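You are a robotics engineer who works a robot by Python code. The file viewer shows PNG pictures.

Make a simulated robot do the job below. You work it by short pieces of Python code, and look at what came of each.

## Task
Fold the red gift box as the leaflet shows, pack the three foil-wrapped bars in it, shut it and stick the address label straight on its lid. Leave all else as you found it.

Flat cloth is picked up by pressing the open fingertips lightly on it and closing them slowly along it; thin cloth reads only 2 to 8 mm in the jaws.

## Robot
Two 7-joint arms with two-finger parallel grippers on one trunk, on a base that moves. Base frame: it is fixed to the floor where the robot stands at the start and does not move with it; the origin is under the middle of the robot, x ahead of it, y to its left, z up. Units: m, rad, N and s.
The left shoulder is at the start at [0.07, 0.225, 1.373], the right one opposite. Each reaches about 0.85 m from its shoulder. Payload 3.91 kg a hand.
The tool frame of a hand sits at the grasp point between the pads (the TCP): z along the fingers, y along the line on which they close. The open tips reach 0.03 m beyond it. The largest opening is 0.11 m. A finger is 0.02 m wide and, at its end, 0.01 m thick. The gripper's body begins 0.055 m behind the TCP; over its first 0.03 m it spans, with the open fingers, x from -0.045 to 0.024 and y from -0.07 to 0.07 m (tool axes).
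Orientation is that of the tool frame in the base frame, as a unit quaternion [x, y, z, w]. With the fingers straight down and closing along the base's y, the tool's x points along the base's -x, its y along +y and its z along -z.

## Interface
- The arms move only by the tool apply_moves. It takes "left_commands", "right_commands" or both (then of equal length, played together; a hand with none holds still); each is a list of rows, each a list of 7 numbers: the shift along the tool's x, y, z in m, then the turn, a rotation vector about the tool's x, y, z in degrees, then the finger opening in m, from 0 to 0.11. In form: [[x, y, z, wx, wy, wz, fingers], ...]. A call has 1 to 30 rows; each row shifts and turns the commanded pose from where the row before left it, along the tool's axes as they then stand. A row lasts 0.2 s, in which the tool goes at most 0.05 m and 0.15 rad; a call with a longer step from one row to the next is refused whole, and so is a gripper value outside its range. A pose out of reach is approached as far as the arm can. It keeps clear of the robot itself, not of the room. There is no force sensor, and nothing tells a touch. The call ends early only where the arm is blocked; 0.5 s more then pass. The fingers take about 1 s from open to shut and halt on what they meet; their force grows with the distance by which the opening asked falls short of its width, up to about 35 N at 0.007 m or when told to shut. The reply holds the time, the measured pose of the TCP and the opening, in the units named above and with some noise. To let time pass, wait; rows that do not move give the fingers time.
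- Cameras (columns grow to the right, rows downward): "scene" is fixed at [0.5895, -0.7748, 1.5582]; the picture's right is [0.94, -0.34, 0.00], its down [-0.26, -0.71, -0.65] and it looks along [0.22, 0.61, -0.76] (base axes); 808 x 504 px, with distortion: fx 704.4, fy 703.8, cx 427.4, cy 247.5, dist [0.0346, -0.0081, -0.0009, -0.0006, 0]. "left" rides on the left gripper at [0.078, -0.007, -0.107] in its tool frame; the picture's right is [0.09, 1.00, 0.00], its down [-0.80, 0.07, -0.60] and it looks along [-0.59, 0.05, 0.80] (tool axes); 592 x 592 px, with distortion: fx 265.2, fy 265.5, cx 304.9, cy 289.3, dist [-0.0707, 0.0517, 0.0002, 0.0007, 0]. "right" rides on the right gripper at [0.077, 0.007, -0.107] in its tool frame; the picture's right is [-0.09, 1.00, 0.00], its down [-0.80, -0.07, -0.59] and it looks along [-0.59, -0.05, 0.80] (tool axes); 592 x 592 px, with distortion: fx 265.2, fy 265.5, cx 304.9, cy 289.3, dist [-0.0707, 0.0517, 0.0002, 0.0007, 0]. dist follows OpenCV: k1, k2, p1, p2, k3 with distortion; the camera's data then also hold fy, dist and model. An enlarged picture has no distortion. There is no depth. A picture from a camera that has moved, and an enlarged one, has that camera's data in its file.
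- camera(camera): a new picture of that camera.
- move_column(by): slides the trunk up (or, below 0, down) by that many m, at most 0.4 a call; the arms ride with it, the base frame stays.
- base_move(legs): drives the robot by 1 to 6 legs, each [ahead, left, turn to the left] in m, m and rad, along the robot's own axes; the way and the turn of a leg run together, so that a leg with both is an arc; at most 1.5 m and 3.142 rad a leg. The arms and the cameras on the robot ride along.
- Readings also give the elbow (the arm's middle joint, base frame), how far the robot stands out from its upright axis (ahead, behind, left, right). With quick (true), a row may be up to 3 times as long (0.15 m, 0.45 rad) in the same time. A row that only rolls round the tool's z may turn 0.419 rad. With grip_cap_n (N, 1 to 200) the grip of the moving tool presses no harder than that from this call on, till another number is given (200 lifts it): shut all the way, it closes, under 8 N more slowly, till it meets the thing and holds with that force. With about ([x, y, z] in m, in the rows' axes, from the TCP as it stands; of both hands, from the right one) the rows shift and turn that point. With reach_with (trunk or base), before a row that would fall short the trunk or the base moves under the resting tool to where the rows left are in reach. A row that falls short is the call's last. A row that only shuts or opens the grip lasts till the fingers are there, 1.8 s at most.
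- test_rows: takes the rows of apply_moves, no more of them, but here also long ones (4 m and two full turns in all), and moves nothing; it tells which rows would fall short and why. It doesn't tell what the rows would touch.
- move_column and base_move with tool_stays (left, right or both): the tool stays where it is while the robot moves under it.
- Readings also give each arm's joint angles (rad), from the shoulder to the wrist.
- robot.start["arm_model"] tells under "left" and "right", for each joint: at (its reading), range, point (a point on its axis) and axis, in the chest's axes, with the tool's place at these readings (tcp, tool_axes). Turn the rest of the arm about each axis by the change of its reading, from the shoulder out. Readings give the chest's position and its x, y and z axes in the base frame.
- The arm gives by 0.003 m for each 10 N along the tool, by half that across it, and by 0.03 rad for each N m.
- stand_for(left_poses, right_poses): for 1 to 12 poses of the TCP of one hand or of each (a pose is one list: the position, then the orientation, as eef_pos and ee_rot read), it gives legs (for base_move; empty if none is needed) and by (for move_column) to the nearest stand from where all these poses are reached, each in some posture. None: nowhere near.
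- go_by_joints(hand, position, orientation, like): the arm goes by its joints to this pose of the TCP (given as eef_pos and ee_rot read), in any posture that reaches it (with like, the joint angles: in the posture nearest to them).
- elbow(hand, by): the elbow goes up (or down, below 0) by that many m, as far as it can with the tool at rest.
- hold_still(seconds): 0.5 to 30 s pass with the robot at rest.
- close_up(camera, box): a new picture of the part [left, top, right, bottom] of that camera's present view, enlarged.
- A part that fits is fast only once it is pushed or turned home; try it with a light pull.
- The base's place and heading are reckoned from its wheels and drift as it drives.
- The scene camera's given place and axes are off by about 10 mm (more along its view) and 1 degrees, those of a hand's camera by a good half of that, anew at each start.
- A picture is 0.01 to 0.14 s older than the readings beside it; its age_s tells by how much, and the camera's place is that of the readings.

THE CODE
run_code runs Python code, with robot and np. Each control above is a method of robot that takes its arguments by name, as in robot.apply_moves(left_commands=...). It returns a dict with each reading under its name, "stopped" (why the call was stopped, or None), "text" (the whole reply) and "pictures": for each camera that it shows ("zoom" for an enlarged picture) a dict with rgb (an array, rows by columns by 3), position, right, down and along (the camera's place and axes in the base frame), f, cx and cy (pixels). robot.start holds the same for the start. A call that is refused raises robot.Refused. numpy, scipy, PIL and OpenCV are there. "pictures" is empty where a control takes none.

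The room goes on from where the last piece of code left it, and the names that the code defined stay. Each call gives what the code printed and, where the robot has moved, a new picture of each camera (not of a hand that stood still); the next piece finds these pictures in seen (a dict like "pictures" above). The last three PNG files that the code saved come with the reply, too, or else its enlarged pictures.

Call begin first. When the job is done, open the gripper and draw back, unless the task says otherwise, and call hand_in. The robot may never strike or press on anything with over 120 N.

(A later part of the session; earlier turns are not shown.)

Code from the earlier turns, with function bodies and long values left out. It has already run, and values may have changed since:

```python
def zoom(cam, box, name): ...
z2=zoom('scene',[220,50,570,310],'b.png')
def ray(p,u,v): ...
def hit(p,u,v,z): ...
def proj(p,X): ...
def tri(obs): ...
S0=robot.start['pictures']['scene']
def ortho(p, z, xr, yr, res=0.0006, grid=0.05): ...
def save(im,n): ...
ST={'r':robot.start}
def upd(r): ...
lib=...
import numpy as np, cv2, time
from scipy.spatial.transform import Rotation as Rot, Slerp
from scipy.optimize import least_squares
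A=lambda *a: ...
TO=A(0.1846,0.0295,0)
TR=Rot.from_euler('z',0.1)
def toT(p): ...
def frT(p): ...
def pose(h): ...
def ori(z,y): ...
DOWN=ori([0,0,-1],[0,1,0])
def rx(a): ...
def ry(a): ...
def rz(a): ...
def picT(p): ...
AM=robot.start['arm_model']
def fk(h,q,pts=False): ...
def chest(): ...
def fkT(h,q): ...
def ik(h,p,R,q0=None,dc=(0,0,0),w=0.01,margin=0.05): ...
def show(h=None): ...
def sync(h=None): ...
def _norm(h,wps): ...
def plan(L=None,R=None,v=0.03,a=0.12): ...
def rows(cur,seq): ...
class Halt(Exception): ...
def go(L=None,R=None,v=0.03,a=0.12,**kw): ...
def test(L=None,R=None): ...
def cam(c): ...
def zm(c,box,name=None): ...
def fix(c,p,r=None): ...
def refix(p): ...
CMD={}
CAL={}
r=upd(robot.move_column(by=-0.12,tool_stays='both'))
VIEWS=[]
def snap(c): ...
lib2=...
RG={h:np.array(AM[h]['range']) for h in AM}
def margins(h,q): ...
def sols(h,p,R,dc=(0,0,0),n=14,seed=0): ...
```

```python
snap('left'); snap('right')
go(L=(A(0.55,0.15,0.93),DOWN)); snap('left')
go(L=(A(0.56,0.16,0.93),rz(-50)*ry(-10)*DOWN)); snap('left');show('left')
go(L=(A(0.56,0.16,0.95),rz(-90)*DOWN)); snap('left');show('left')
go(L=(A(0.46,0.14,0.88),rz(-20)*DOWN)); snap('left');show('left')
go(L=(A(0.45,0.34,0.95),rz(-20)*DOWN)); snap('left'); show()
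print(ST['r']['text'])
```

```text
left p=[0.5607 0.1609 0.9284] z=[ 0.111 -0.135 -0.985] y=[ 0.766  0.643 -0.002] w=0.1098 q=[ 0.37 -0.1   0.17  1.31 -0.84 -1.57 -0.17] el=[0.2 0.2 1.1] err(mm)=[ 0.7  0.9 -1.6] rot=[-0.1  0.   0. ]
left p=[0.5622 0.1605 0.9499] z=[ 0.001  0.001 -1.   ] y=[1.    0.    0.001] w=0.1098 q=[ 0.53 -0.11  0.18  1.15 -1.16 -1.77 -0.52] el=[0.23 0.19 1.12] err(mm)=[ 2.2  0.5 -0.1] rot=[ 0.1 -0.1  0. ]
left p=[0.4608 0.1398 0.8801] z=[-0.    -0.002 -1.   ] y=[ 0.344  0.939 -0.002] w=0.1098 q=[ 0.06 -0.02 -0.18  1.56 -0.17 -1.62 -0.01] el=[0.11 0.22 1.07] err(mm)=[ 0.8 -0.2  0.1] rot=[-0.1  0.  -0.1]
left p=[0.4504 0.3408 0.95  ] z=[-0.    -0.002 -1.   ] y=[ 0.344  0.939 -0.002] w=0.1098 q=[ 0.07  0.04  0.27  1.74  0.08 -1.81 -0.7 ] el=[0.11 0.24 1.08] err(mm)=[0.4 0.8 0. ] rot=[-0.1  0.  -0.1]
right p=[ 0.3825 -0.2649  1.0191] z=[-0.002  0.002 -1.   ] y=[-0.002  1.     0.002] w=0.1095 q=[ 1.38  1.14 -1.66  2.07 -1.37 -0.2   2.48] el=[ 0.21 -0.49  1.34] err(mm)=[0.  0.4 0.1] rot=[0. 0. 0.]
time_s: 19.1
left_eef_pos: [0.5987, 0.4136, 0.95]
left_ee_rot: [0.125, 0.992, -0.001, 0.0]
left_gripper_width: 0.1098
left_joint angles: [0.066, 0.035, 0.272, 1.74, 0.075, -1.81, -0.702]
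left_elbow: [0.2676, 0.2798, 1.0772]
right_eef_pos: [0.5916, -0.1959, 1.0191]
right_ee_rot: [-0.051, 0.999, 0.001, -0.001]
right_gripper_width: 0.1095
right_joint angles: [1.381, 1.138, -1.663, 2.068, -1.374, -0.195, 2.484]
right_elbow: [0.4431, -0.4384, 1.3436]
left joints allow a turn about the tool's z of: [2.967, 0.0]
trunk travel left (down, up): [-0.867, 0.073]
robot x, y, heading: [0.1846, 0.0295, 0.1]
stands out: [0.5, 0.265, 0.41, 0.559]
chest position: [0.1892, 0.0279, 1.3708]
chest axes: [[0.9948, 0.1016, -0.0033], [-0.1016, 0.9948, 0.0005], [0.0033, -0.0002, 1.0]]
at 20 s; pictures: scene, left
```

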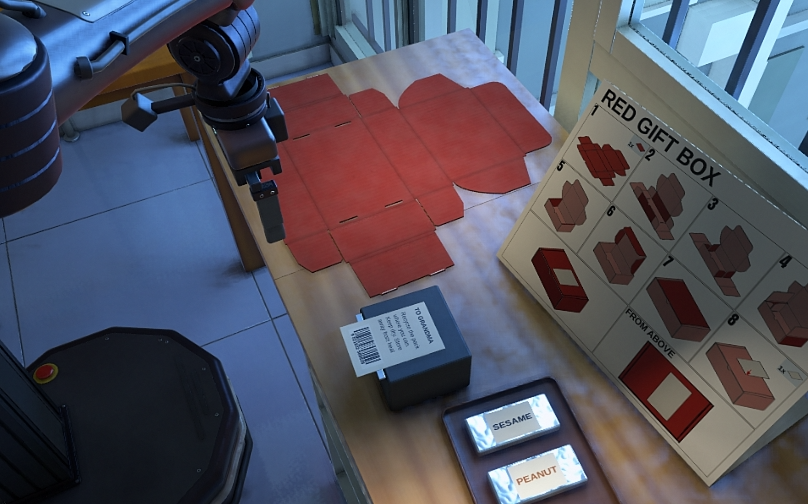

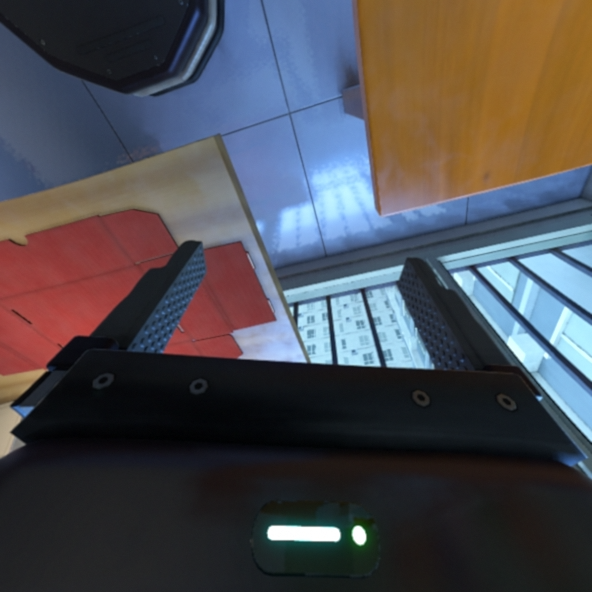

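```python
go(R=(A(0.50,-0.10,0.98),DOWN)); snap('right');show('right')
go(R=(A(0.55,-0.13,0.93),rz(45)*ry(-10)*DOWN)); snap('right');show('right')
go(R=(A(0.55,-0.13,0.95),rz(85)*DOWN)); snap('right');show('right')
go(R=(A(0.46,-0.10,0.88),rz(20)*DOWN)); snap('right');show('right')
go(R=(A(0.35,-0.2,0.98),rz(10)*DOWN)); snap('right'); show()
print(ST['r']['text'])
```

```text
right p=[ 0.4961 -0.0967  0.9788] z=[-0.002 -0.006 -1.   ] y=[-0.002  1.    -0.006] w=0.1095 q=[ 1.42  0.42 -1.77  1.46 -1.3  -0.12  2.6 ] el=[ 0.35 -0.33  1.33] err(mm)=[-3.9  3.3 -1.2] rot=[-0.3  0.1  0.1]
right p=[ 0.5487 -0.127   0.9324] z=[ 0.121  0.119 -0.986] y=[-0.706  0.709 -0.001] w=0.1095 q=[ 1.43  0.48 -1.96  1.35 -0.93 -0.05  1.66] el=[ 0.34 -0.35  1.32] err(mm)=[-1.3  3.   2.4] rot=[-0.2  0.1 -0.1]
right p=[ 0.5472 -0.1272  0.9502] z=[-0.006 -0.002 -1.   ] y=[-0.997  0.083  0.006] w=0.1095 q=[ 1.56  0.31 -2.12  1.24 -1.04  0.16  1.06] el=[ 0.36 -0.3   1.36] err(mm)=[-2.8  2.8  0.2] rot=[-0.1  0.3  0.2]
right p=[ 0.4551 -0.0975  0.8812] z=[-0.001 -0.006 -1.   ] y=[-0.335  0.942 -0.005] w=0.1095 q=[ 1.27  0.39 -1.91  1.42 -1.08 -0.21  2.25] el=[ 0.34 -0.32  1.28] err(mm)=[-4.9  2.5  1.2] rot=[-0.4  0.1 -0.4]
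left p=[0.4516 0.342  0.9487] z=[-0.    -0.002 -1.   ] y=[ 0.344  0.939 -0.002] w=0.1098 q=[ 0.07  0.04  0.27  1.74  0.07 -1.81 -0.7 ] el=[0.11 0.24 1.08] err(mm)=[ 1.6  2.  -1.3] rot=[-0.1  0.  -0.1]
right p=[ 0.3474 -0.1974  0.9799] z=[ 0.    -0.002 -1.   ] y=[-0.172  0.985 -0.002] w=0.1095 q=[ 1.43  0.93 -1.9   2.12 -1.24 -0.3   2.55] el=[ 0.26 -0.45  1.34] err(mm)=[-2.6  2.6 -0.1] rot=[-0.1 -0.  -0.1]
time_s: 32.1
left_eef_pos: [0.5998, 0.4149, 0.9487]
left_ee_rot: [0.125, 0.992, -0.001, 0.0]
left_gripper_width: 0.1098
left_joint angles: [0.066, 0.035, 0.274, 1.738, 0.07, -1.81, -0.696]
left_elbow: [0.2703, 0.2797, 1.0773]
right_eef_pos: [0.55, -0.1322, 0.9799]
right_ee_rot: [-0.136, 0.991, -0.001, 0.0]
right_gripper_width: 0.1095
right_joint angles: [1.431, 0.932, -1.895, 2.121, -1.236, -0.298, 2.552]
right_elbow: [0.4897, -0.396, 1.3366]
right joints allow a turn about the tool's z of: [0.349, -5.585]
trunk travel left (down, up): [-0.867, 0.073]
robot x, y, heading: [0.1846, 0.0295, 0.1]
stands out: [0.5, 0.265, 0.411, 0.526]
chest position: [0.1892, 0.0282, 1.3709]
chest axes: [[0.9948, 0.1016, -0.0032], [-0.1016, 0.9948, 0.0003], [0.0032, 0.0, 1.0]]
at 33 s; pictures: scene, right
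```

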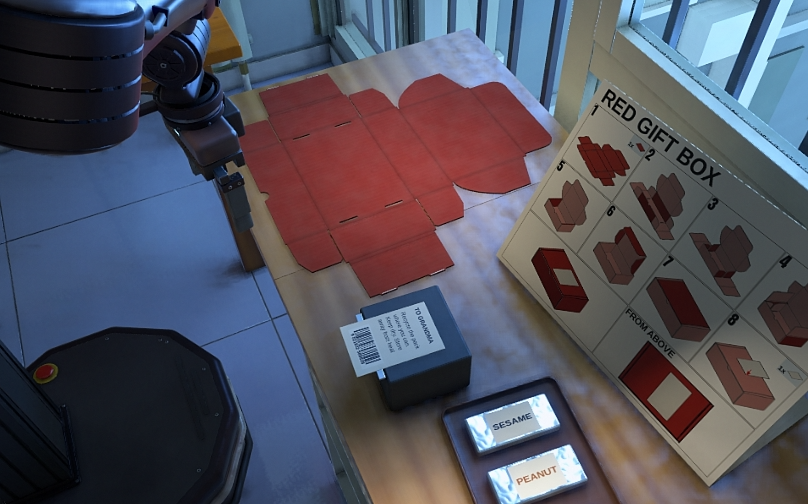

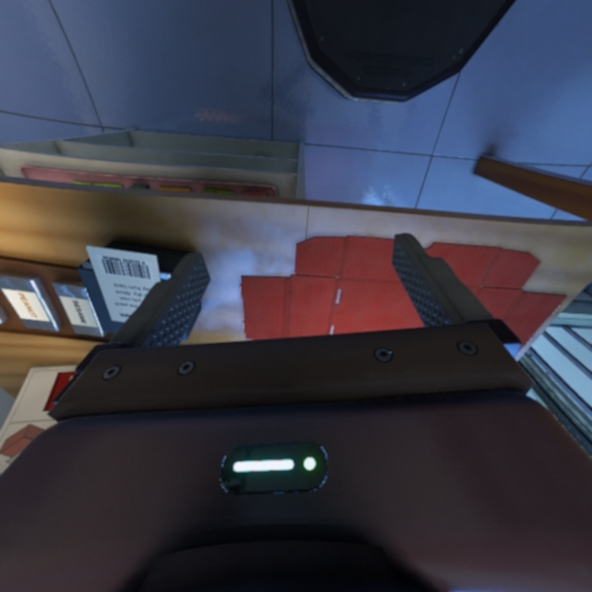

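```python
from scipy import ndimage as ndi
from scipy.spatial import cKDTree
ZS=fix('scene',z2)
def redness(im):
    f=im.astype(float); f=cv2.GaussianBlur(f,(0,0),0.7)
    return (f[...,0]-f[...,1])/(f[...,0]+f[...,1]+10)
def contour(p,thr=0.25,hand=True):
    m=(redness(p['rgb'])>thr).astype(np.uint8)
    n,lab,st,_=cv2.connectedComponentsWithStats(m)
    keep=np.zeros_like(m)
    for i in range(1,n):
        if st[i,4]>300: keep[lab==i]=1
    up=cv2.resize(redness(p['rgb']),None,fx=3,fy=3,interpolation=cv2.INTER_CUBIC)
    k3=cv2.resize(cv2.dilate(keep,np.ones((3,3),np.uint8)),None,fx=3,fy=3,interpolation=cv2.INTER_NEAREST)
    cs,_=cv2.findContours(((up>thr)&(k3>0)).astype(np.uint8),cv2.RETR_EXTERNAL,cv2.CHAIN_APPROX_NONE)
    P=np.concatenate([c[:,0] for c in cs]).astype(float); P=(P+0.5)/3-0.5
    H,W=m.shape
    ok=(P[:,0]>3)&(P[:,0]<W-4)&(P[:,1]>3)&(P[:,1]<H-4)
    if hand:
        gm=GM[p['cam']]; ok&=gm[P[:,1].astype(int),P[:,0].astype(int)]==0
    return P[ok]
GM={}
for c,poly in (('left',[[0,420],[55,345],[90,330],[140,270],[185,235],[208,238],[212,275],[170,345],[430,360],[392,280],[402,252],[430,255],[470,300],[540,365],[591,440],[591,591],[0,591]]),('right',[[0,440],[70,365],[140,290],[185,248],[205,248],[215,280],[185,338],[420,318],[388,260],[390,230],[415,228],[450,258],[500,315],[525,335],[540,390],[591,440],[591,591],[0,591]])):
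    g=np.zeros((592,592),np.uint8); cv2.fillPoly(g,[np.int32(poly)],1); GM[c]=cv2.dilate(g,np.ones((7,7),np.uint8))
tiles=[]
CS=[]
for p in VIEWS:
    P=contour(p); CS.append(P); im=p['rgb'].copy()
    for u,v in P: im[int(round(v)),int(round(u))]=(0,255,0)
    tiles.append(cv2.resize(im[:400],(400,270),interpolation=cv2.INTER_AREA))
print(len(tiles))
save(np.vstack([np.hstack(tiles[i*3:i*3+3]) for i in range(4)]),'a.png')
PS=contour(ZS,0.2,False); im=ZS['rgb'].copy()
for u,v in PS: im[int(round(v)),int(round(u))]=(0,255,0)
save(im,'b.png')
```

```text
12
at 33 s; pictures: a.png, b.png
```

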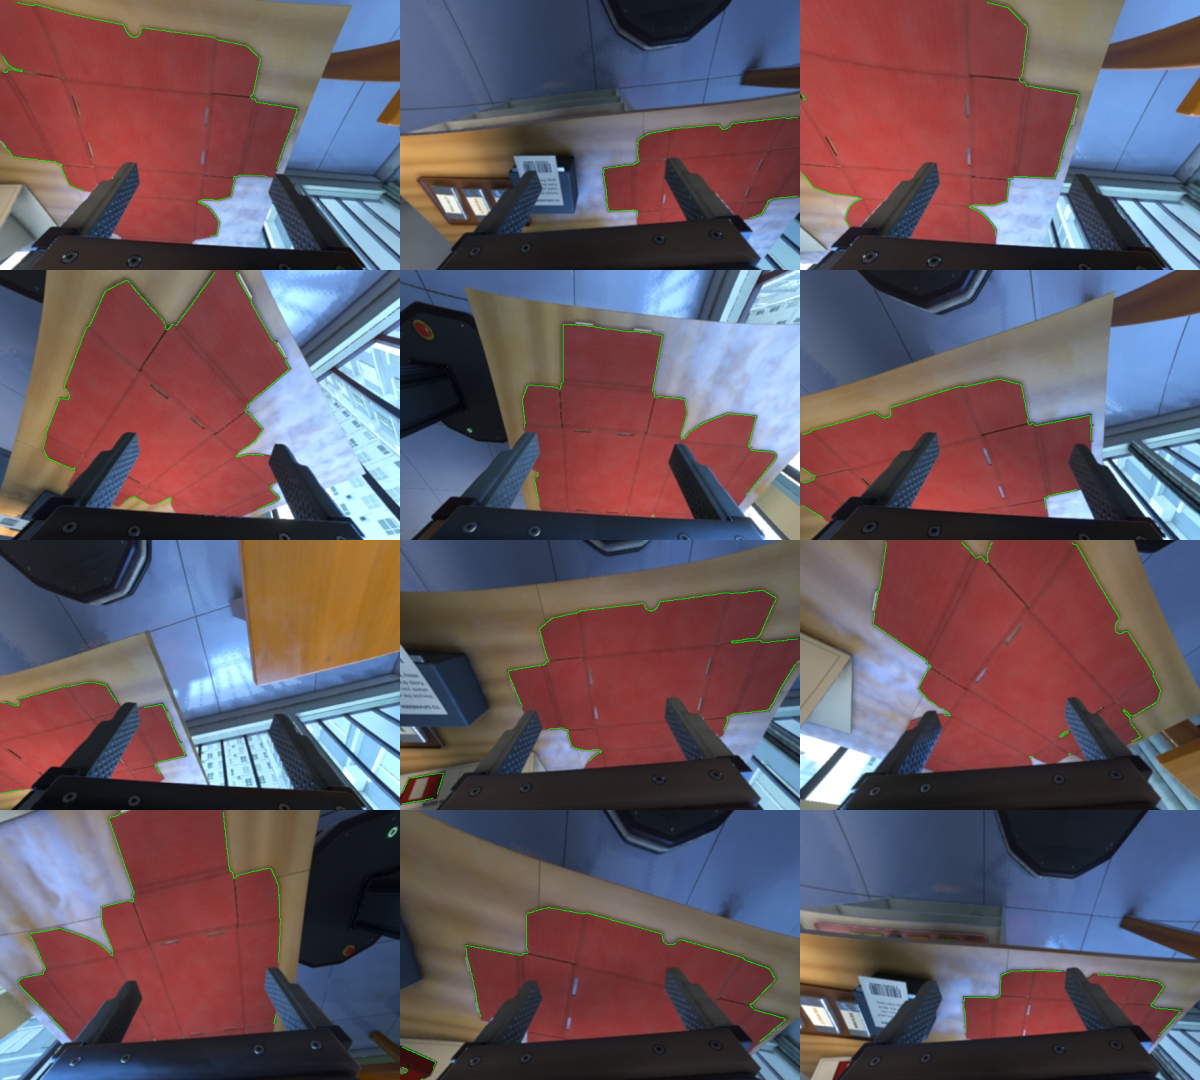

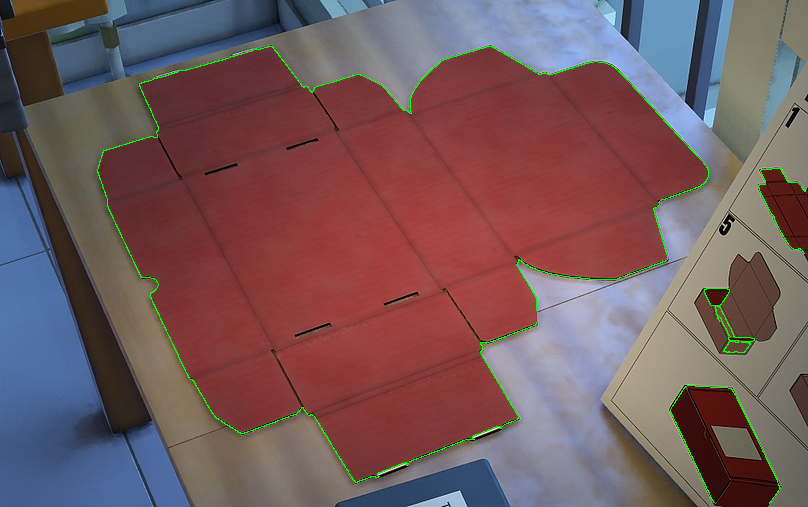

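```python
def norm_xy(p,P):
    P=np.array(P,float).reshape(-1,2); f=p['f'];fy=p.get('fy',f)
    if p.get('dist') is not None:
        K=np.array([[f,0,p['cx']],[0,fy,p['cy']],[0,0,1.]])
        n=cv2.undistortPointsIter(P[:,None,:],K,np.array(p['dist'],float),None,None,(3,50,1e-9))[:,0]
    else: n=(P-[p['cx'],p['cy']])/[f,fy]
    return np.c_[n,np.ones(len(n))]
def onplane(raw,d,n,z):
    o,M=raw; o=o+M@d[:3]; M=M@Rot.from_rotvec(d[3:]).as_matrix(); D=n@M.T
    return (o+D*((z-o[2])/D[:,2])[:,None])[:,:2]
PS2=PS[~((PS[:,0]>660)&(PS[:,1]>280))]
nS=norm_xy(ZS,PS2); NV=[norm_xy(p,P[::6]) for p,P in zip(VIEWS,CS)]
x=np.r_[np.zeros(18),0.757]
def unpack(x): return {'scene':x[:6],'left':x[6:12],'right':x[12:18]},x[18]
for it,th in enumerate([0.03,0.03,0.02,0.015,0.01,0.008,0.006,0.005,0.004,0.004,0.003,0.003,0.003,0.003]):
    D,z0=unpack(x); ref=onplane(ZS['raw'],D['scene'],nS,z0); T=cKDTree(ref)
    M_=[]
    for p,n in zip(VIEWS,NV):
        X=onplane(p['raw'],D[p['cam']],n,z0); d,i=T.query(X); ok=d<th
        _,nb=T.query(ref[i[ok]],k=25); C=ref[nb]-ref[nb].mean(1,keepdims=True)
        w,V=np.linalg.eigh(np.einsum('nki,nkj->nij',C,C)); dist=np.linalg.norm(np.c_[X[ok],np.full(ok.sum(),z0)]-p['raw'][0],axis=1)
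        M_.append((n[ok],i[ok],V[:,:,0],0.25/dist))
    def f(x):
        D,z0=unpack(x); ref=onplane(ZS['raw'],D['scene'],nS,z0); out=[]
        for p,(n,i,N,w) in zip(VIEWS,M_):
            out.append(((onplane(p['raw'],D[p['cam']],n,z0)-ref[i])*N).sum(1)*w/0.001*0.15)
        out.append(x[:18]/np.r_[[0.012]*3,[0.02]*3,[0.005]*3,[0.01]*3,[0.005]*3,[0.01]*3])
        return np.concatenate(out)
    s=least_squares(f,x,loss='soft_l1',f_scale=0.3,x_scale=0.01); x=s.x
print(x[:6],x[6:12],x[12:18],x[18]); print('rms mm',np.sqrt(np.mean(s.fun[:-18]**2))/0.15,[len(m[0]) for m in M_],[len(n) for n in NV])
J=s.jac; print(np.sqrt(np.diag(np.linalg.inv(J.T@J))))
D,z0=unpack(x); CAL.update({k:v.copy() for k,v in D.items()})
ZS=refix(ZS); VIEWS=[refix(p) for p in VIEWS]
save(ortho(ZS,z0,(0.36,0.96),(-0.30,0.30),res=0.0005),'a.png')
```

```text
[-0.0039  0.0018 -0.0148 -0.0105 -0.0009  0.0063] [ 0.0005 -0.0021  0.0063  0.001  -0.0013 -0.0039] [0.0015 0.0023 0.0001 0.0071 0.0076 0.0127] 0.7530534830803195
rms mm 0.5235375536790515 [488, 234, 333, 480, 425, 328, 189, 458, 332, 437, 388, 210] [498, 258, 357, 484, 425, 328, 189, 569, 384, 437, 440, 216]
[0.0032 0.0031 0.0043 0.0025 0.0026 0.0025 0.0011 0.0021 0.0022 0.0036
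 0.003  0.0026 0.0013 0.0021 0.0021 0.004  0.003  0.0029 0.0028]
at 33 s; pictures: a.png
```

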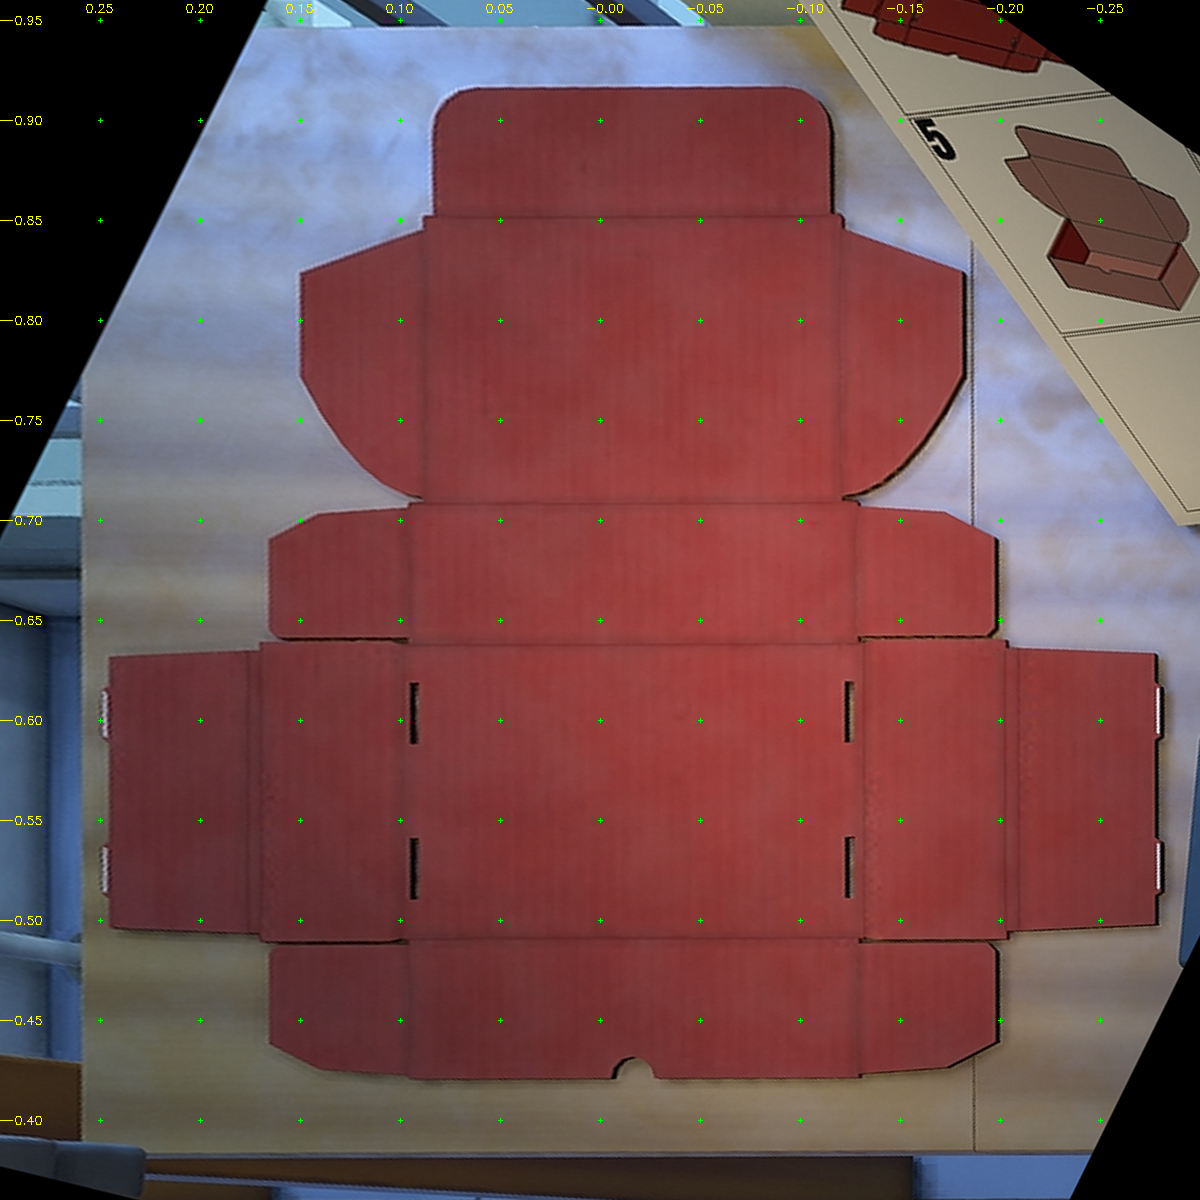

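```python
r=upd(robot.move_column(by=-0.08))
def avg(h,n=4):
    P=[];Q=[]
    for i in range(n):
        upd(robot.hold_still(seconds=0.5)); p,R=pose(h);P.append(p);Q.append(R.as_quat())
    return np.array(P),Rot.from_quat(Q).mean()
P,R_=avg('right',6);print(P.mean(0),P.std(0))
sync()
go(L=(A(0.50,0.30,0.85),rz(-80)*ry(-25)*DOWN,0.11)); show('left')
p=zm('left',[100,60,500,330],'a.png')
p=zm('scene',[330,200,480,310],'b.png')
```

```text
[ 0.3477 -0.1964  0.8997] [0. 0. 0.]
left p=[0.5012 0.2993 0.8483] z=[ 0.069 -0.421 -0.904] y=[ 0.985  0.171 -0.004] w=0.1098 q=[ 0.36 -0.2   0.62  1.46  0.22 -1.82 -2.14] el=[0.19 0.18 1.02] err(mm)=[ 1.2 -0.7 -1.7] rot=[-0.3  0.2 -0.1]
at 40 s; pictures: scene, right, left, a.png, b.png
```

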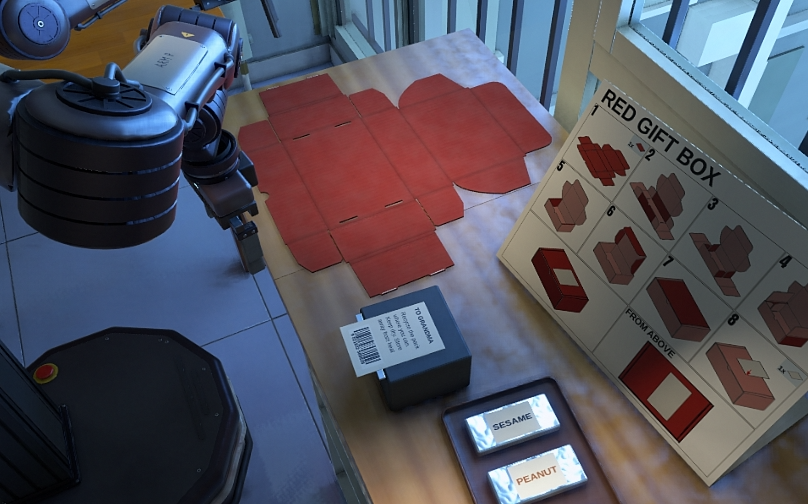

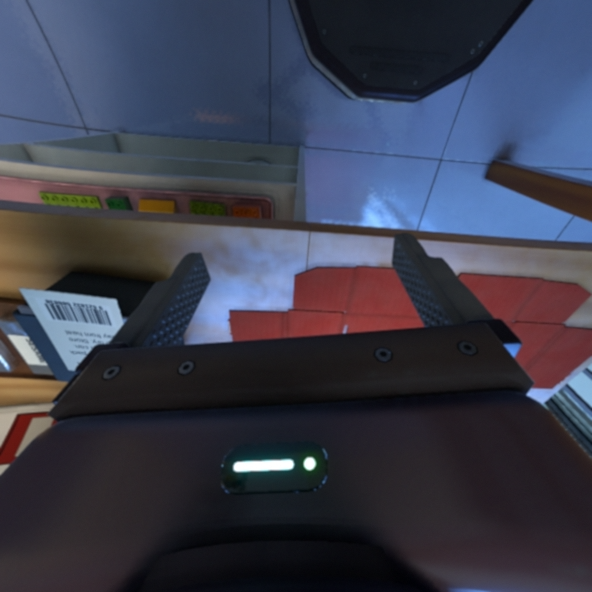

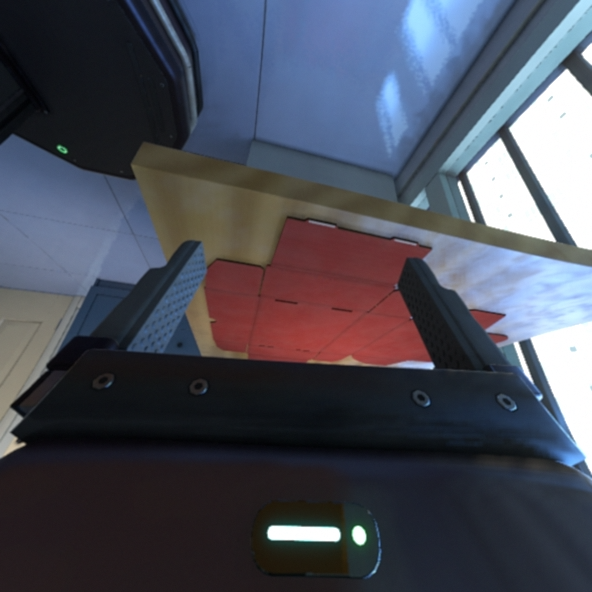

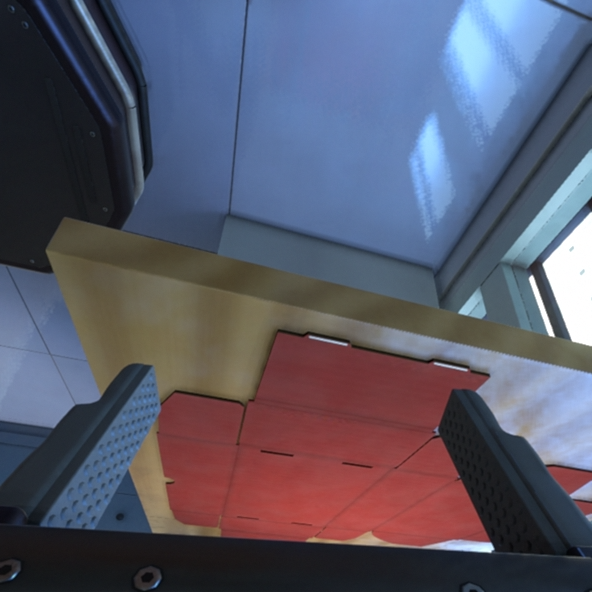

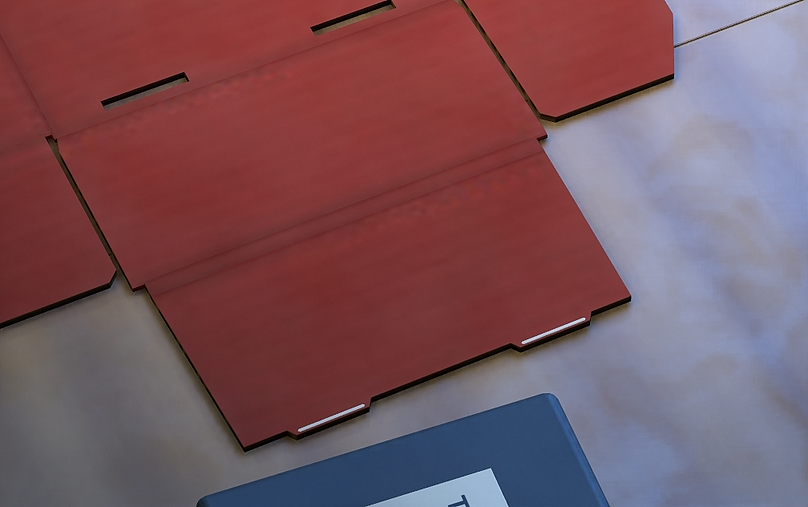

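```python
go(L=(A(0.42,0.30,0.88),rz(-30)*ry(-20)*DOWN,0.0))
go(R=[(A(0.53,-0.017,0.86),DOWN,0.09),(A(0.53,-0.017,0.795),DOWN,0.09)]); show()
for z in np.arange(0.790,0.7795,-0.001):
    go(R=(A(0.53,-0.017,z),)); p,R=pose('right'); print(round(z,4),np.round((p-CMD['right'][0])*1000,1),np.round((R*CMD['right'][1].inv()).as_rotvec(degrees=True),2))
    if p[2]-z>0.0035: break
show()
```

```text
left p=[0.4197 0.2993 0.8799] z=[ 0.296 -0.174 -0.939] y=[ 0.499  0.867 -0.003] w=0.0001 q=[-0.04 -0.16  0.24  1.96  1.08 -1.68 -1.86] el=[0.07 0.18 0.99] err(mm)=[-0.3 -0.7 -0.1] rot=[-0.2  0.   0.1]
right p=[ 0.5305 -0.0178  0.7939] z=[-0.004 -0.006 -1.   ] y=[ 0.004  1.    -0.006] w=0.0904 q=[ 1.24 -0.   -1.89  0.81 -1.12 -0.04  2.44] el=[ 0.35 -0.2   1.19] err(mm)=[ 0.5 -0.8 -1.1] rot=[-0.3  0.2 -0.2]
0.79 [ 1.  -2.2 -0.8] [-0.33  0.25 -0.23]
0.789 [ 0.9 -2.2 -0.7] [-0.33  0.25 -0.23]
0.788 [-0.7 -0.8 -1.1] [-0.33  0.25 -0.23]
0.787 [-0.8 -0.9 -0.2] [-0.33  0.25 -0.23]
0.786 [-0.6  0.4 -0.3] [-0.33  0.25 -0.23]
0.785 [-0.5 -0.2 -2.4] [-0.33  0.25 -0.23]
0.784 [ 0.3 -0.2 -1.1] [-0.33  0.25 -0.23]
0.783 [ 0.3 -0.3 -0.2] [-0.11  0.01 -0.23]
0.782 [ 0.3 -0.3  0.7] [ 0.    0.   -0.23]
0.781 [ 0.3 -0.3  1.6] [ 0.    0.   -0.23]
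0.78 [ 0.3 -0.3  2.6] [ 0.    0.   -0.23]
left p=[0.4199 0.2991 0.8801] z=[ 0.298 -0.172 -0.939] y=[ 0.497  0.868 -0.001] w=0.0001 q=[-0.04 -0.16  0.24  1.95  1.08 -1.68 -1.86] el=[0.07 0.18 0.99] err(mm)=[-0.1 -0.9  0.1] rot=[-0.1 -0.1  0.2]
right p=[ 0.5303 -0.0173  0.7826] z=[ 0.  0. -1.] y=[0.004 1.    0.   ] w=0.0900 q=[ 1.21 -0.03 -1.9   0.76 -1.1  -0.03  2.42] el=[ 0.35 -0.2   1.18] err(mm)=[ 0.3 -0.3  2.6] rot=[ 0.   0.  -0.2]
at 52 s; pictures: scene, right, left
```

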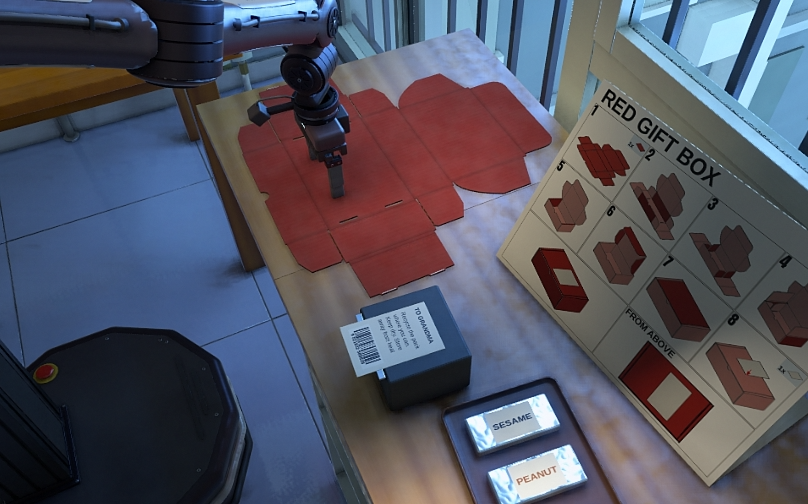

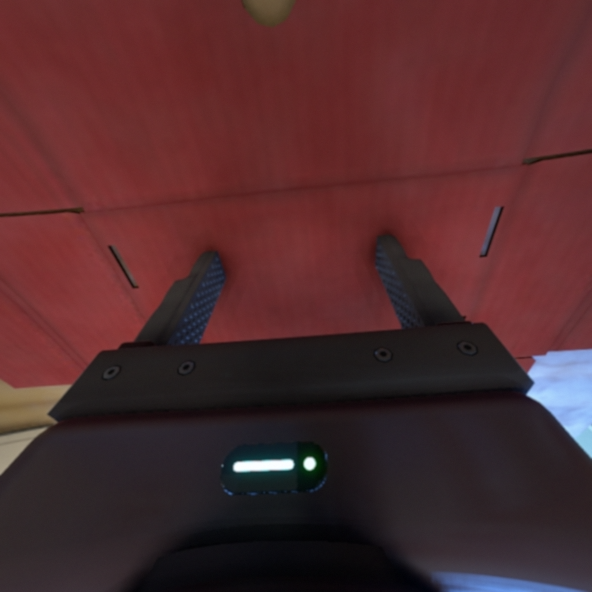

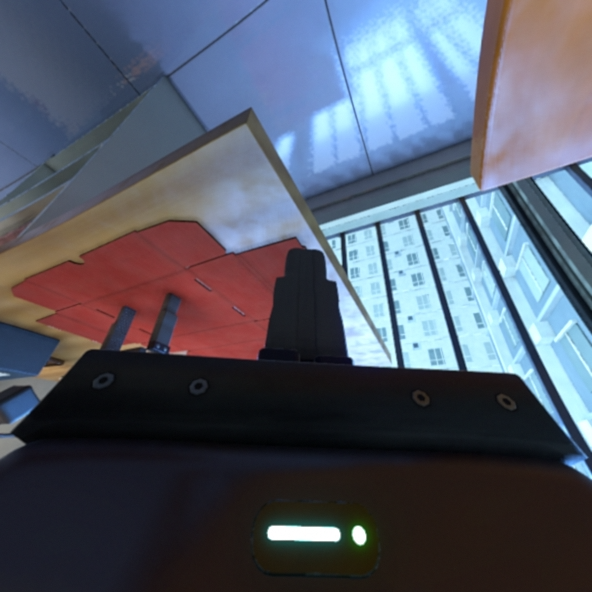

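```python
go(L=(A(0.33,0.30,0.88),))
go(R=(A(0.418,-0.017,0.780),),v=0.015); show('right')
go(R=(A(0.418,-0.017,0.80),),v=0.015)
lib3=r'''
def sortho(name='a.png',z=0.7526,xr=(0.28,0.85),yr=(-0.32,0.30),res=0.0007):
    uv=proj(ZS0,np.array([[x,y,z] for x in xr for y in yr])); 
    box=[max(0,uv[:,0].min()),max(0,uv[:,1].min()),min(808,uv[:,0].max()),min(504,uv[:,1].max())]
    p=zm('scene',box); save(ortho(p,z,xr,yr,res),name); return p
def szoom(c,half,name='a.png'):
    u,v=proj(ZS0,np.array(c))[0]; d=np.linalg.norm(np.array(c)-ZS0['position']); h=half*704/d
    return zm('scene',[max(0,u-1.6*h),max(0,v-h),min(808,u+1.6*h),min(504,v+h)],name)
'''
exec(lib3); open('lib3.py','w').write(lib3)
ZS0=fix('scene',S0)
p=sortho()
```

```text
right p=[ 0.4204 -0.0188  0.7818] z=[ 0.002 -0.    -1.   ] y=[ 0.006  1.    -0.   ] w=0.0899 q=[ 1.19  0.2  -1.89  1.34 -1.1  -0.28  2.72] el=[ 0.34 -0.27  1.18] err(mm)=[ 2.4 -1.8  1.8] rot=[-0.  -0.1 -0.3]
at 57 s; pictures: scene, right, left, a.png
```

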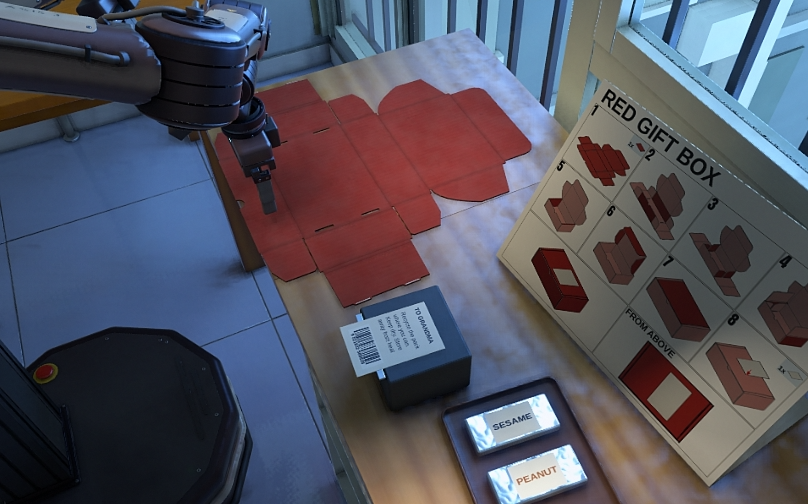

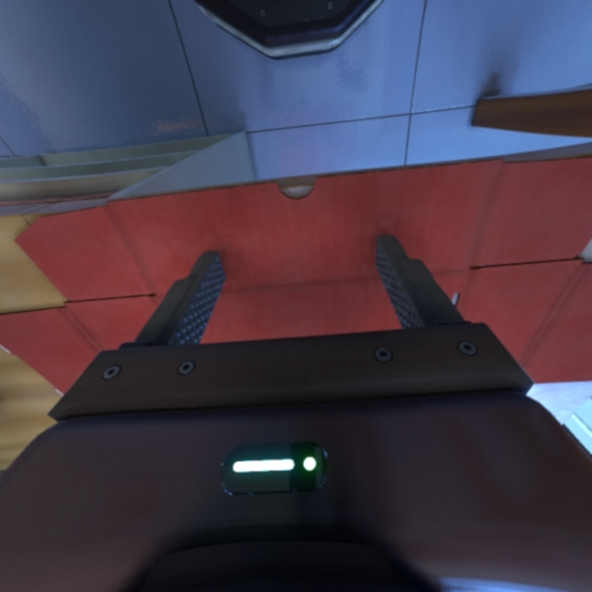

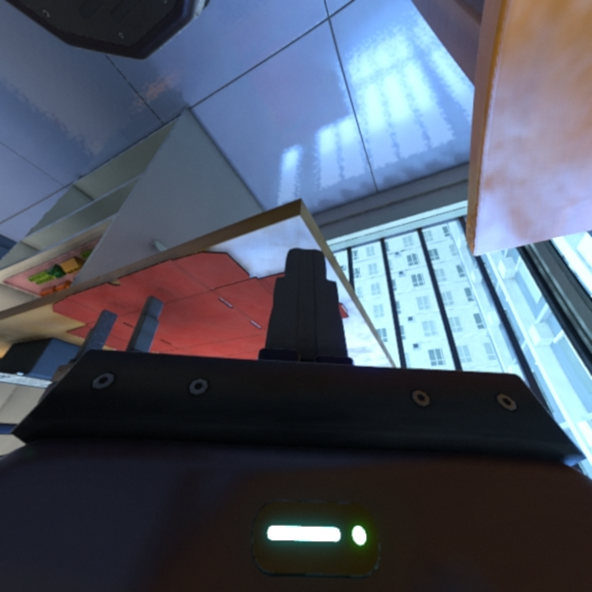

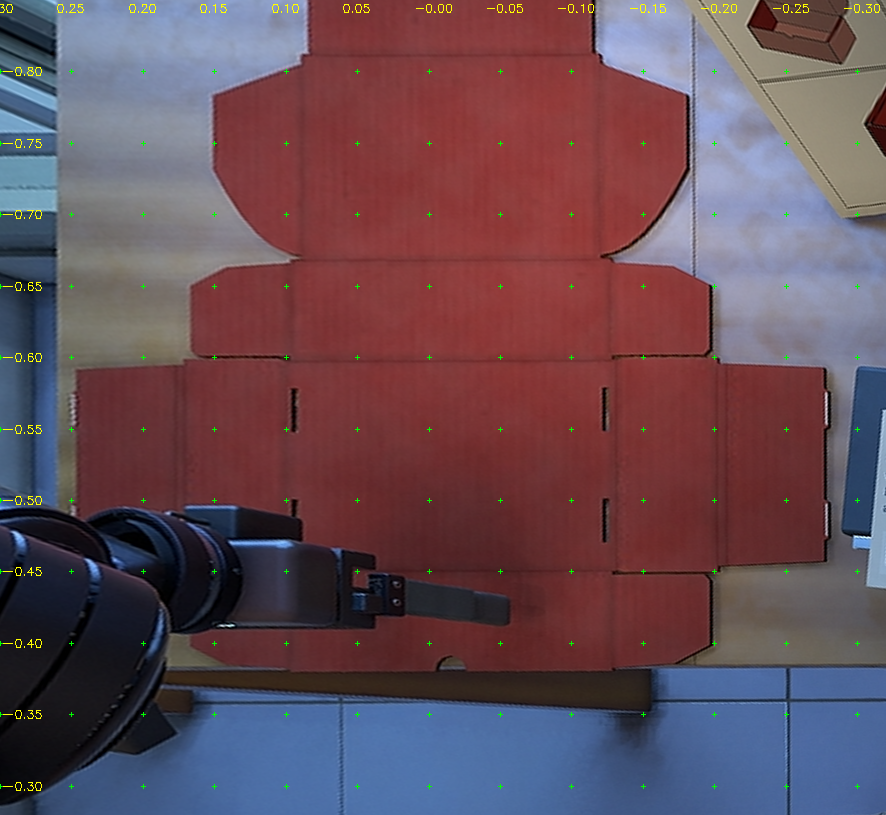

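```python
go(R=[(A(0.50,-0.017,0.80),),(A(0.50,-0.017,0.785),)]); go(R=(A(0.50,-0.017,0.778),),v=0.005); show('right')
ims=[]
def front_crease_px():
    p=cam('right'); return p
ims.append(cam('right')['rgb'][100:350])
for x in (0.485,0.47,0.455):
    go(R=(A(x,-0.017,0.778),),v=0.005); show('right'); print(chest()[0]); ims.append(cam('right')['rgb'][100:350])
save(np.vstack([np.hstack(ims[:2]),np.hstack(ims[2:])]),'a.png')
```

```text
right p=[ 0.502  -0.0184  0.7825] z=[ 0.  0. -1.] y=[0.004 1.    0.   ] w=0.0895 q=[ 1.22  0.06 -1.89  0.96 -1.1  -0.1   2.51] el=[ 0.35 -0.22  1.18] err(mm)=[ 2.  -1.4  4.5] rot=[ 0.   0.  -0.2]
right p=[ 0.4894 -0.0171  0.7842] z=[ 0.002 -0.    -1.   ] y=[ 0.004  1.    -0.   ] w=0.0904 q=[ 1.21  0.09 -1.88  1.04 -1.1  -0.15  2.55] el=[ 0.35 -0.24  1.18] err(mm)=[ 4.4 -0.1  6.2] rot=[-0.  -0.1 -0.2]
[0.0026 0.0006 1.2893]
right p=[ 0.4747 -0.0169  0.7831] z=[ 0.008  0.002 -1.   ] y=[0.008 1.    0.002] w=0.0904 q=[ 1.21  0.12 -1.89  1.11 -1.09 -0.17  2.59] el=[ 0.35 -0.24  1.18] err(mm)=[4.7 0.1 5.1] rot=[ 0.1 -0.5 -0.5]
[ 0.0029 -0.0001  1.2915]
right p=[ 0.4581 -0.0161  0.7832] z=[ 0.002 -0.    -1.   ] y=[ 0.004  1.    -0.   ] w=0.0899 q=[ 1.2   0.14 -1.88  1.18 -1.1  -0.21  2.63] el=[ 0.35 -0.25  1.18] err(mm)=[3.1 0.9 5.2] rot=[-0.  -0.1 -0.2]
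[ 0.003  -0.0002  1.2914]
at 61 s; pictures: scene, right, a.png
```

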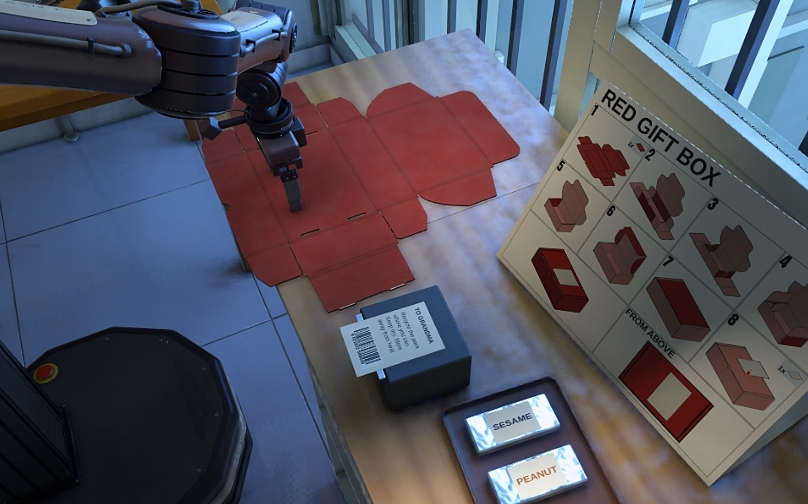

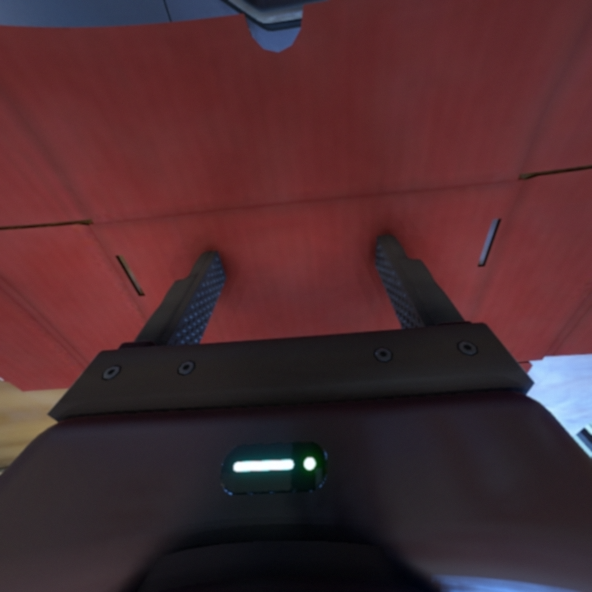

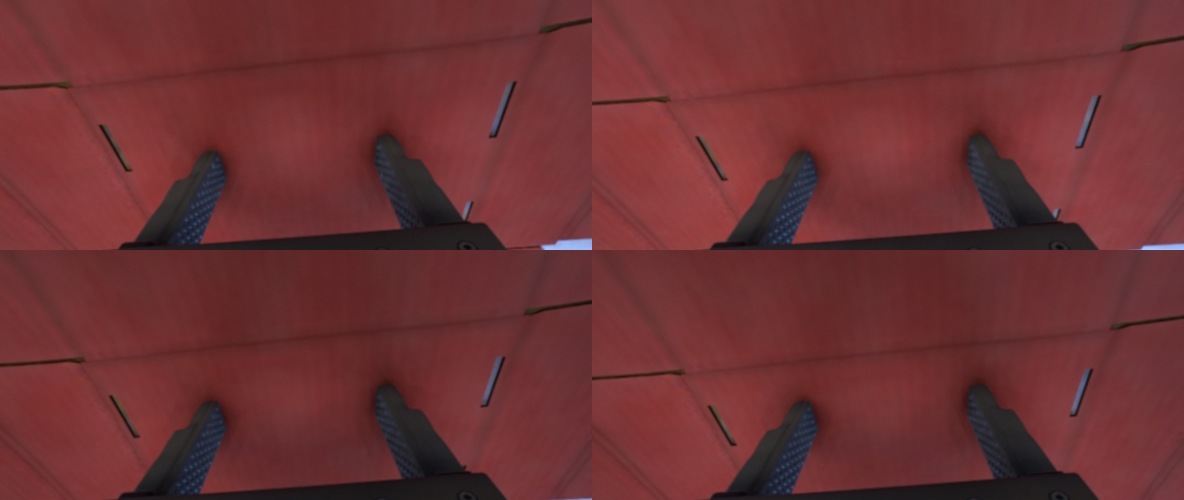

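```python
lib4=r'''
HU,HV=0.0738,0.115
BX=dict(x=0.47,y=-0.017,yaw=0,z=0.7513,pitch=0,roll=0,F=0,B=0,lid=0,tuck=0,wL=0,wR=0,eFL=0,eFR=0,eBL=0,eBR=0,sL=0,sR=0,hL=0,hR=0,iL=0,iR=0)
def H4(R=None,t=(0,0,0)):
    M=np.eye(4); M[:3,3]=t
    if R is not None: M[:3,:3]=R.as_matrix()
    return M
def child(M,o,d,ang):
    # panel frame: x = away from hinge, y = along hinge, z = inner face normal
    return M@H4(rz(d),(o[0],o[1],0))@H4(ry(-ang))
def frames(b):
    f={}; M=H4(rz(b['yaw'])*ry(b['pitch'])*rx(b['roll']),(b['x'],b['y'],b['z'])); f['floor']=M
    f['F']=child(M,(-HU,0),180,b['F']); f['B']=child(M,(HU,0),0,b['B'])
    f['eFR']=child(f['F'],(0,0.1128),90,b['eFR']); f['eFL']=child(f['F'],(0,-0.1128),-90,b['eFL'])
    f['eBL']=child(f['B'],(0,0.1128),90,b['eBL']); f['eBR']=child(f['B'],(0,-0.1128),-90,b['eBR'])
    f['lid']=child(f['B'],(0.071,0),0,b['lid']); f['tuck']=child(f['lid'],(0.143,0),0,b['tuck'])
    f['wL']=child(f['lid'],(0,0.1045),90,b['wL']); f['wR']=child(f['lid'],(0,-0.1045),-90,b['wR'])
    for s,g in (('L',1),('R',-1)):
        f['s'+s]=child(M,(0,g*HV),90*g,b['s'+s]); f['h'+s]=child(f['s'+s],(0.0715,0),0,b['h'+s]); f['i'+s]=child(f['h'+s],(0.0065,0),0,b['i'+s])
    return f
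_ear=[(0,0.003),(0.066,0.003),(0.07,0.007),(0.07,0.052),(0.045,0.065),(0,0.068)]
_wing=[(0,0.003),(0.022,0.012),(0.04,0.028),(0.062,0.063),(0.062,0.115),(0,0.137)]
neg=lambda P:[(a,-b) for a,b in P]
rect=lambda l,h:[(0,-h),(l,-h),(l,h),(0,h)]
_inn=[(0,-0.0705),(0.0685,-0.068),(0.0685,-0.052),(0.072,-0.050),(0.072,-0.027),(0.0685,-0.025),(0.0685,0.025),(0.072,0.027),(0.072,0.050),(0.0685,0.052),(0.0685,0.068),(0,0.0705)]
POLY={'floor':[(-HU,-HV),(HU,-HV),(HU,HV),(-HU,HV)],'F':rect(0.0697,0.1128),'B':rect(0.071,0.1128),'eFR':neg(_ear),'eFL':_ear,'eBL':neg(_ear),'eBR':_ear,
 'lid':rect(0.143,0.1045),'tuck':[(0,-0.099),(0.045,-0.099),(0.059,-0.093),(0.065,-0.079),(0.065,0.079),(0.059,0.093),(0.045,0.099),(0,0.099)],'wL':neg(_wing),'wR':_wing,
 'sL':rect(0.0715,0.075),'sR':rect(0.0715,0.075),'hL':rect(0.0065,0.0705),'hR':rect(0.0065,0.0705),'iL':_inn,'iR':_inn}
def bp(name,a,c,n=0,b=None):
    return (frames(b or BX)[name]@A(a,c,n,1))[:3]
def polys(b=None,n=0):
    f=frames(b or BX); return {k:(f[k]@np.array([(a,c,n,1) for a,c in P]).T).T[:,:3] for k,P in POLY.items()}
def overlay(p,name='a.png',b=None,only=None,scale=1,extra=None):
    im=p['rgb'].copy()
    if scale!=1: im=cv2.resize(im,None,fx=scale,fy=scale,interpolation=cv2.INTER_CUBIC)
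    for k,P in polys(b).items():
        if only and k not in only: continue
        Q=np.concatenate([np.linspace(P[i],P[(i+1)%len(P)],10) for i in range(len(P))])
        c=(Q-p['position'])@np.array([p['right'],p['down'],p['along']]).T
        ok=(c[:,2]>0.01)&(np.hypot(c[:,0],c[:,1])<1.6*c[:,2])
        uv=(proj(p,Q)+0.5)*scale-0.5
        for i in range(len(uv)-1):
            if ok[i] and ok[i+1]: cv2.line(im,tuple(np.int32(uv[i]*16)),tuple(np.int32(uv[i+1]*16)),(0,255,0),1,cv2.LINE_AA,4)
    if extra is not None:
        for u,v in (proj(p,np.array(extra))+0.5)*scale-0.5: cv2.drawMarker(im,(int(round(u)),int(round(v))),(255,255,0),cv2.MARKER_CROSS,9,1)
    if name: save(im,name)
    return im
def fitbox(obs,keys,apply=True):
    # obs: (picture,u,v,panel,a,c[,n])
    def f(x):
        b=dict(BX); b.update(zip(keys,x)); fr=frames(b); out=[]
        for o in obs:
            p,u,v,k,a,c=o[:6]; n=o[6] if len(o)>6 else 0
            X=(fr[k]@A(a,c,n,1))[:3]; oo,d=ray(p,u,v); e=X-oo; out+=list((e-d*(e@d))*1000)
        return np.r_[out,[(xx-BX[k])*(1 if k in 'xyz' else 0.003) for k,xx in zip(keys,x)]]
    s=least_squares(f,[float(BX[k]) for k in keys],x_scale=[0.001 if k in 'xyz' else 1 for k in keys])
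    print({k:round(float(v),4 if k in 'xyz' else 1) for k,v in zip(keys,s.x)},'res mm',np.round(np.linalg.norm(s.fun[:3*len(obs)].reshape(-1,3),axis=1),1))
    if apply: BX.update({k:float(v) for k,v in zip(keys,s.x)})
def fitflat(p,use,thr=0.22,keys=('x','y','yaw')):
    # fit outline of flat panels to the red contour
    P=contour(p,thr,p['cam']!='scene' and 'dist' in p)[::3]; n=norm_xy(p,P); D=n@np.array([p['right'],p['down'],p['along']]); o=p['position']
    X=(o+D*((0.7526-o[2])/D[:,2])[:,None])[:,:2]; T=cKDTree(X)
    for th in (0.02,0.01,0.006,0.004,0.003,0.003):
        def pts(b):
            fr=frames(b); out=[];N=[]
            for k,i in use:
                Pk=POLY[k]; a=A(*Pk[i]);c=A(*Pk[(i+1)%len(Pk)]); m=max(2,int(np.linalg.norm(c-a)/0.004))
                q=np.linspace(a,c,m+2)[1:-1]; out.append((fr[k]@np.c_[q,np.zeros(m),np.ones(m)].T).T[:,:2]); t=fr[k][:2,:2]@(c-a); t/=np.linalg.norm(t); N+=[[-t[1],t[0]]]*m
            return np.concatenate(out),np.array(N)
        Q,N=pts(BX); d,i=T.query(Q); ok=d<th
        def f(x):
            b=dict(BX); b.update(zip(keys,x)); Q,_=pts(b); return ((Q-X[i])*N).sum(1)[ok]*1000
        s=least_squares(f,[float(BX[k]) for k in keys],x_scale=[0.001 if k in 'xyz' else 1 for k in keys],loss='soft_l1'); BX.update({k:float(v) for k,v in zip(keys,s.x)})
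    print({k:round(BX[k],4) for k in keys},'n',ok.sum(),len(ok),'rms',round(np.sqrt(np.mean(s.fun**2)),2))
E_SIDE=[('iL',0),('iL',5),('iL',10),('iR',0),('iR',5),('iR',10)]
E_BACK=[('wL',3),('wL',4),('wR',3),('wR',4),('tuck',0),('tuck',3),('tuck',6),('eBL',2),('eBR',2),('eBL',4),('eBR',4)]
E_FRONT=[('F',1),('eFL',2),('eFR',2),('eFL',3),('eFR',3),('eFL',4),('eFR',4)]
'''
exec(lib4); open('lib4.py','w').write(lib4)
go(R=[(A(0.455,-0.017,0.795),),(A(0.51,-0.017,0.795),),(A(0.51,-0.017,0.785),)]); go(R=(A(0.51,-0.017,0.778),),v=0.005)
go(R=(A(0.46,-0.017,0.778),),v=0.005)
p=zm('scene',[170,50,540,330]); BX['x']=0.465
fitflat(p,E_SIDE+E_BACK+E_FRONT,0.2); overlay(p)
```

```text
{'x': 0.473, 'y': -0.0136, 'yaw': -0.3251} n 321 369 rms 0.78
at 66 s; pictures: scene, right, a.png
```

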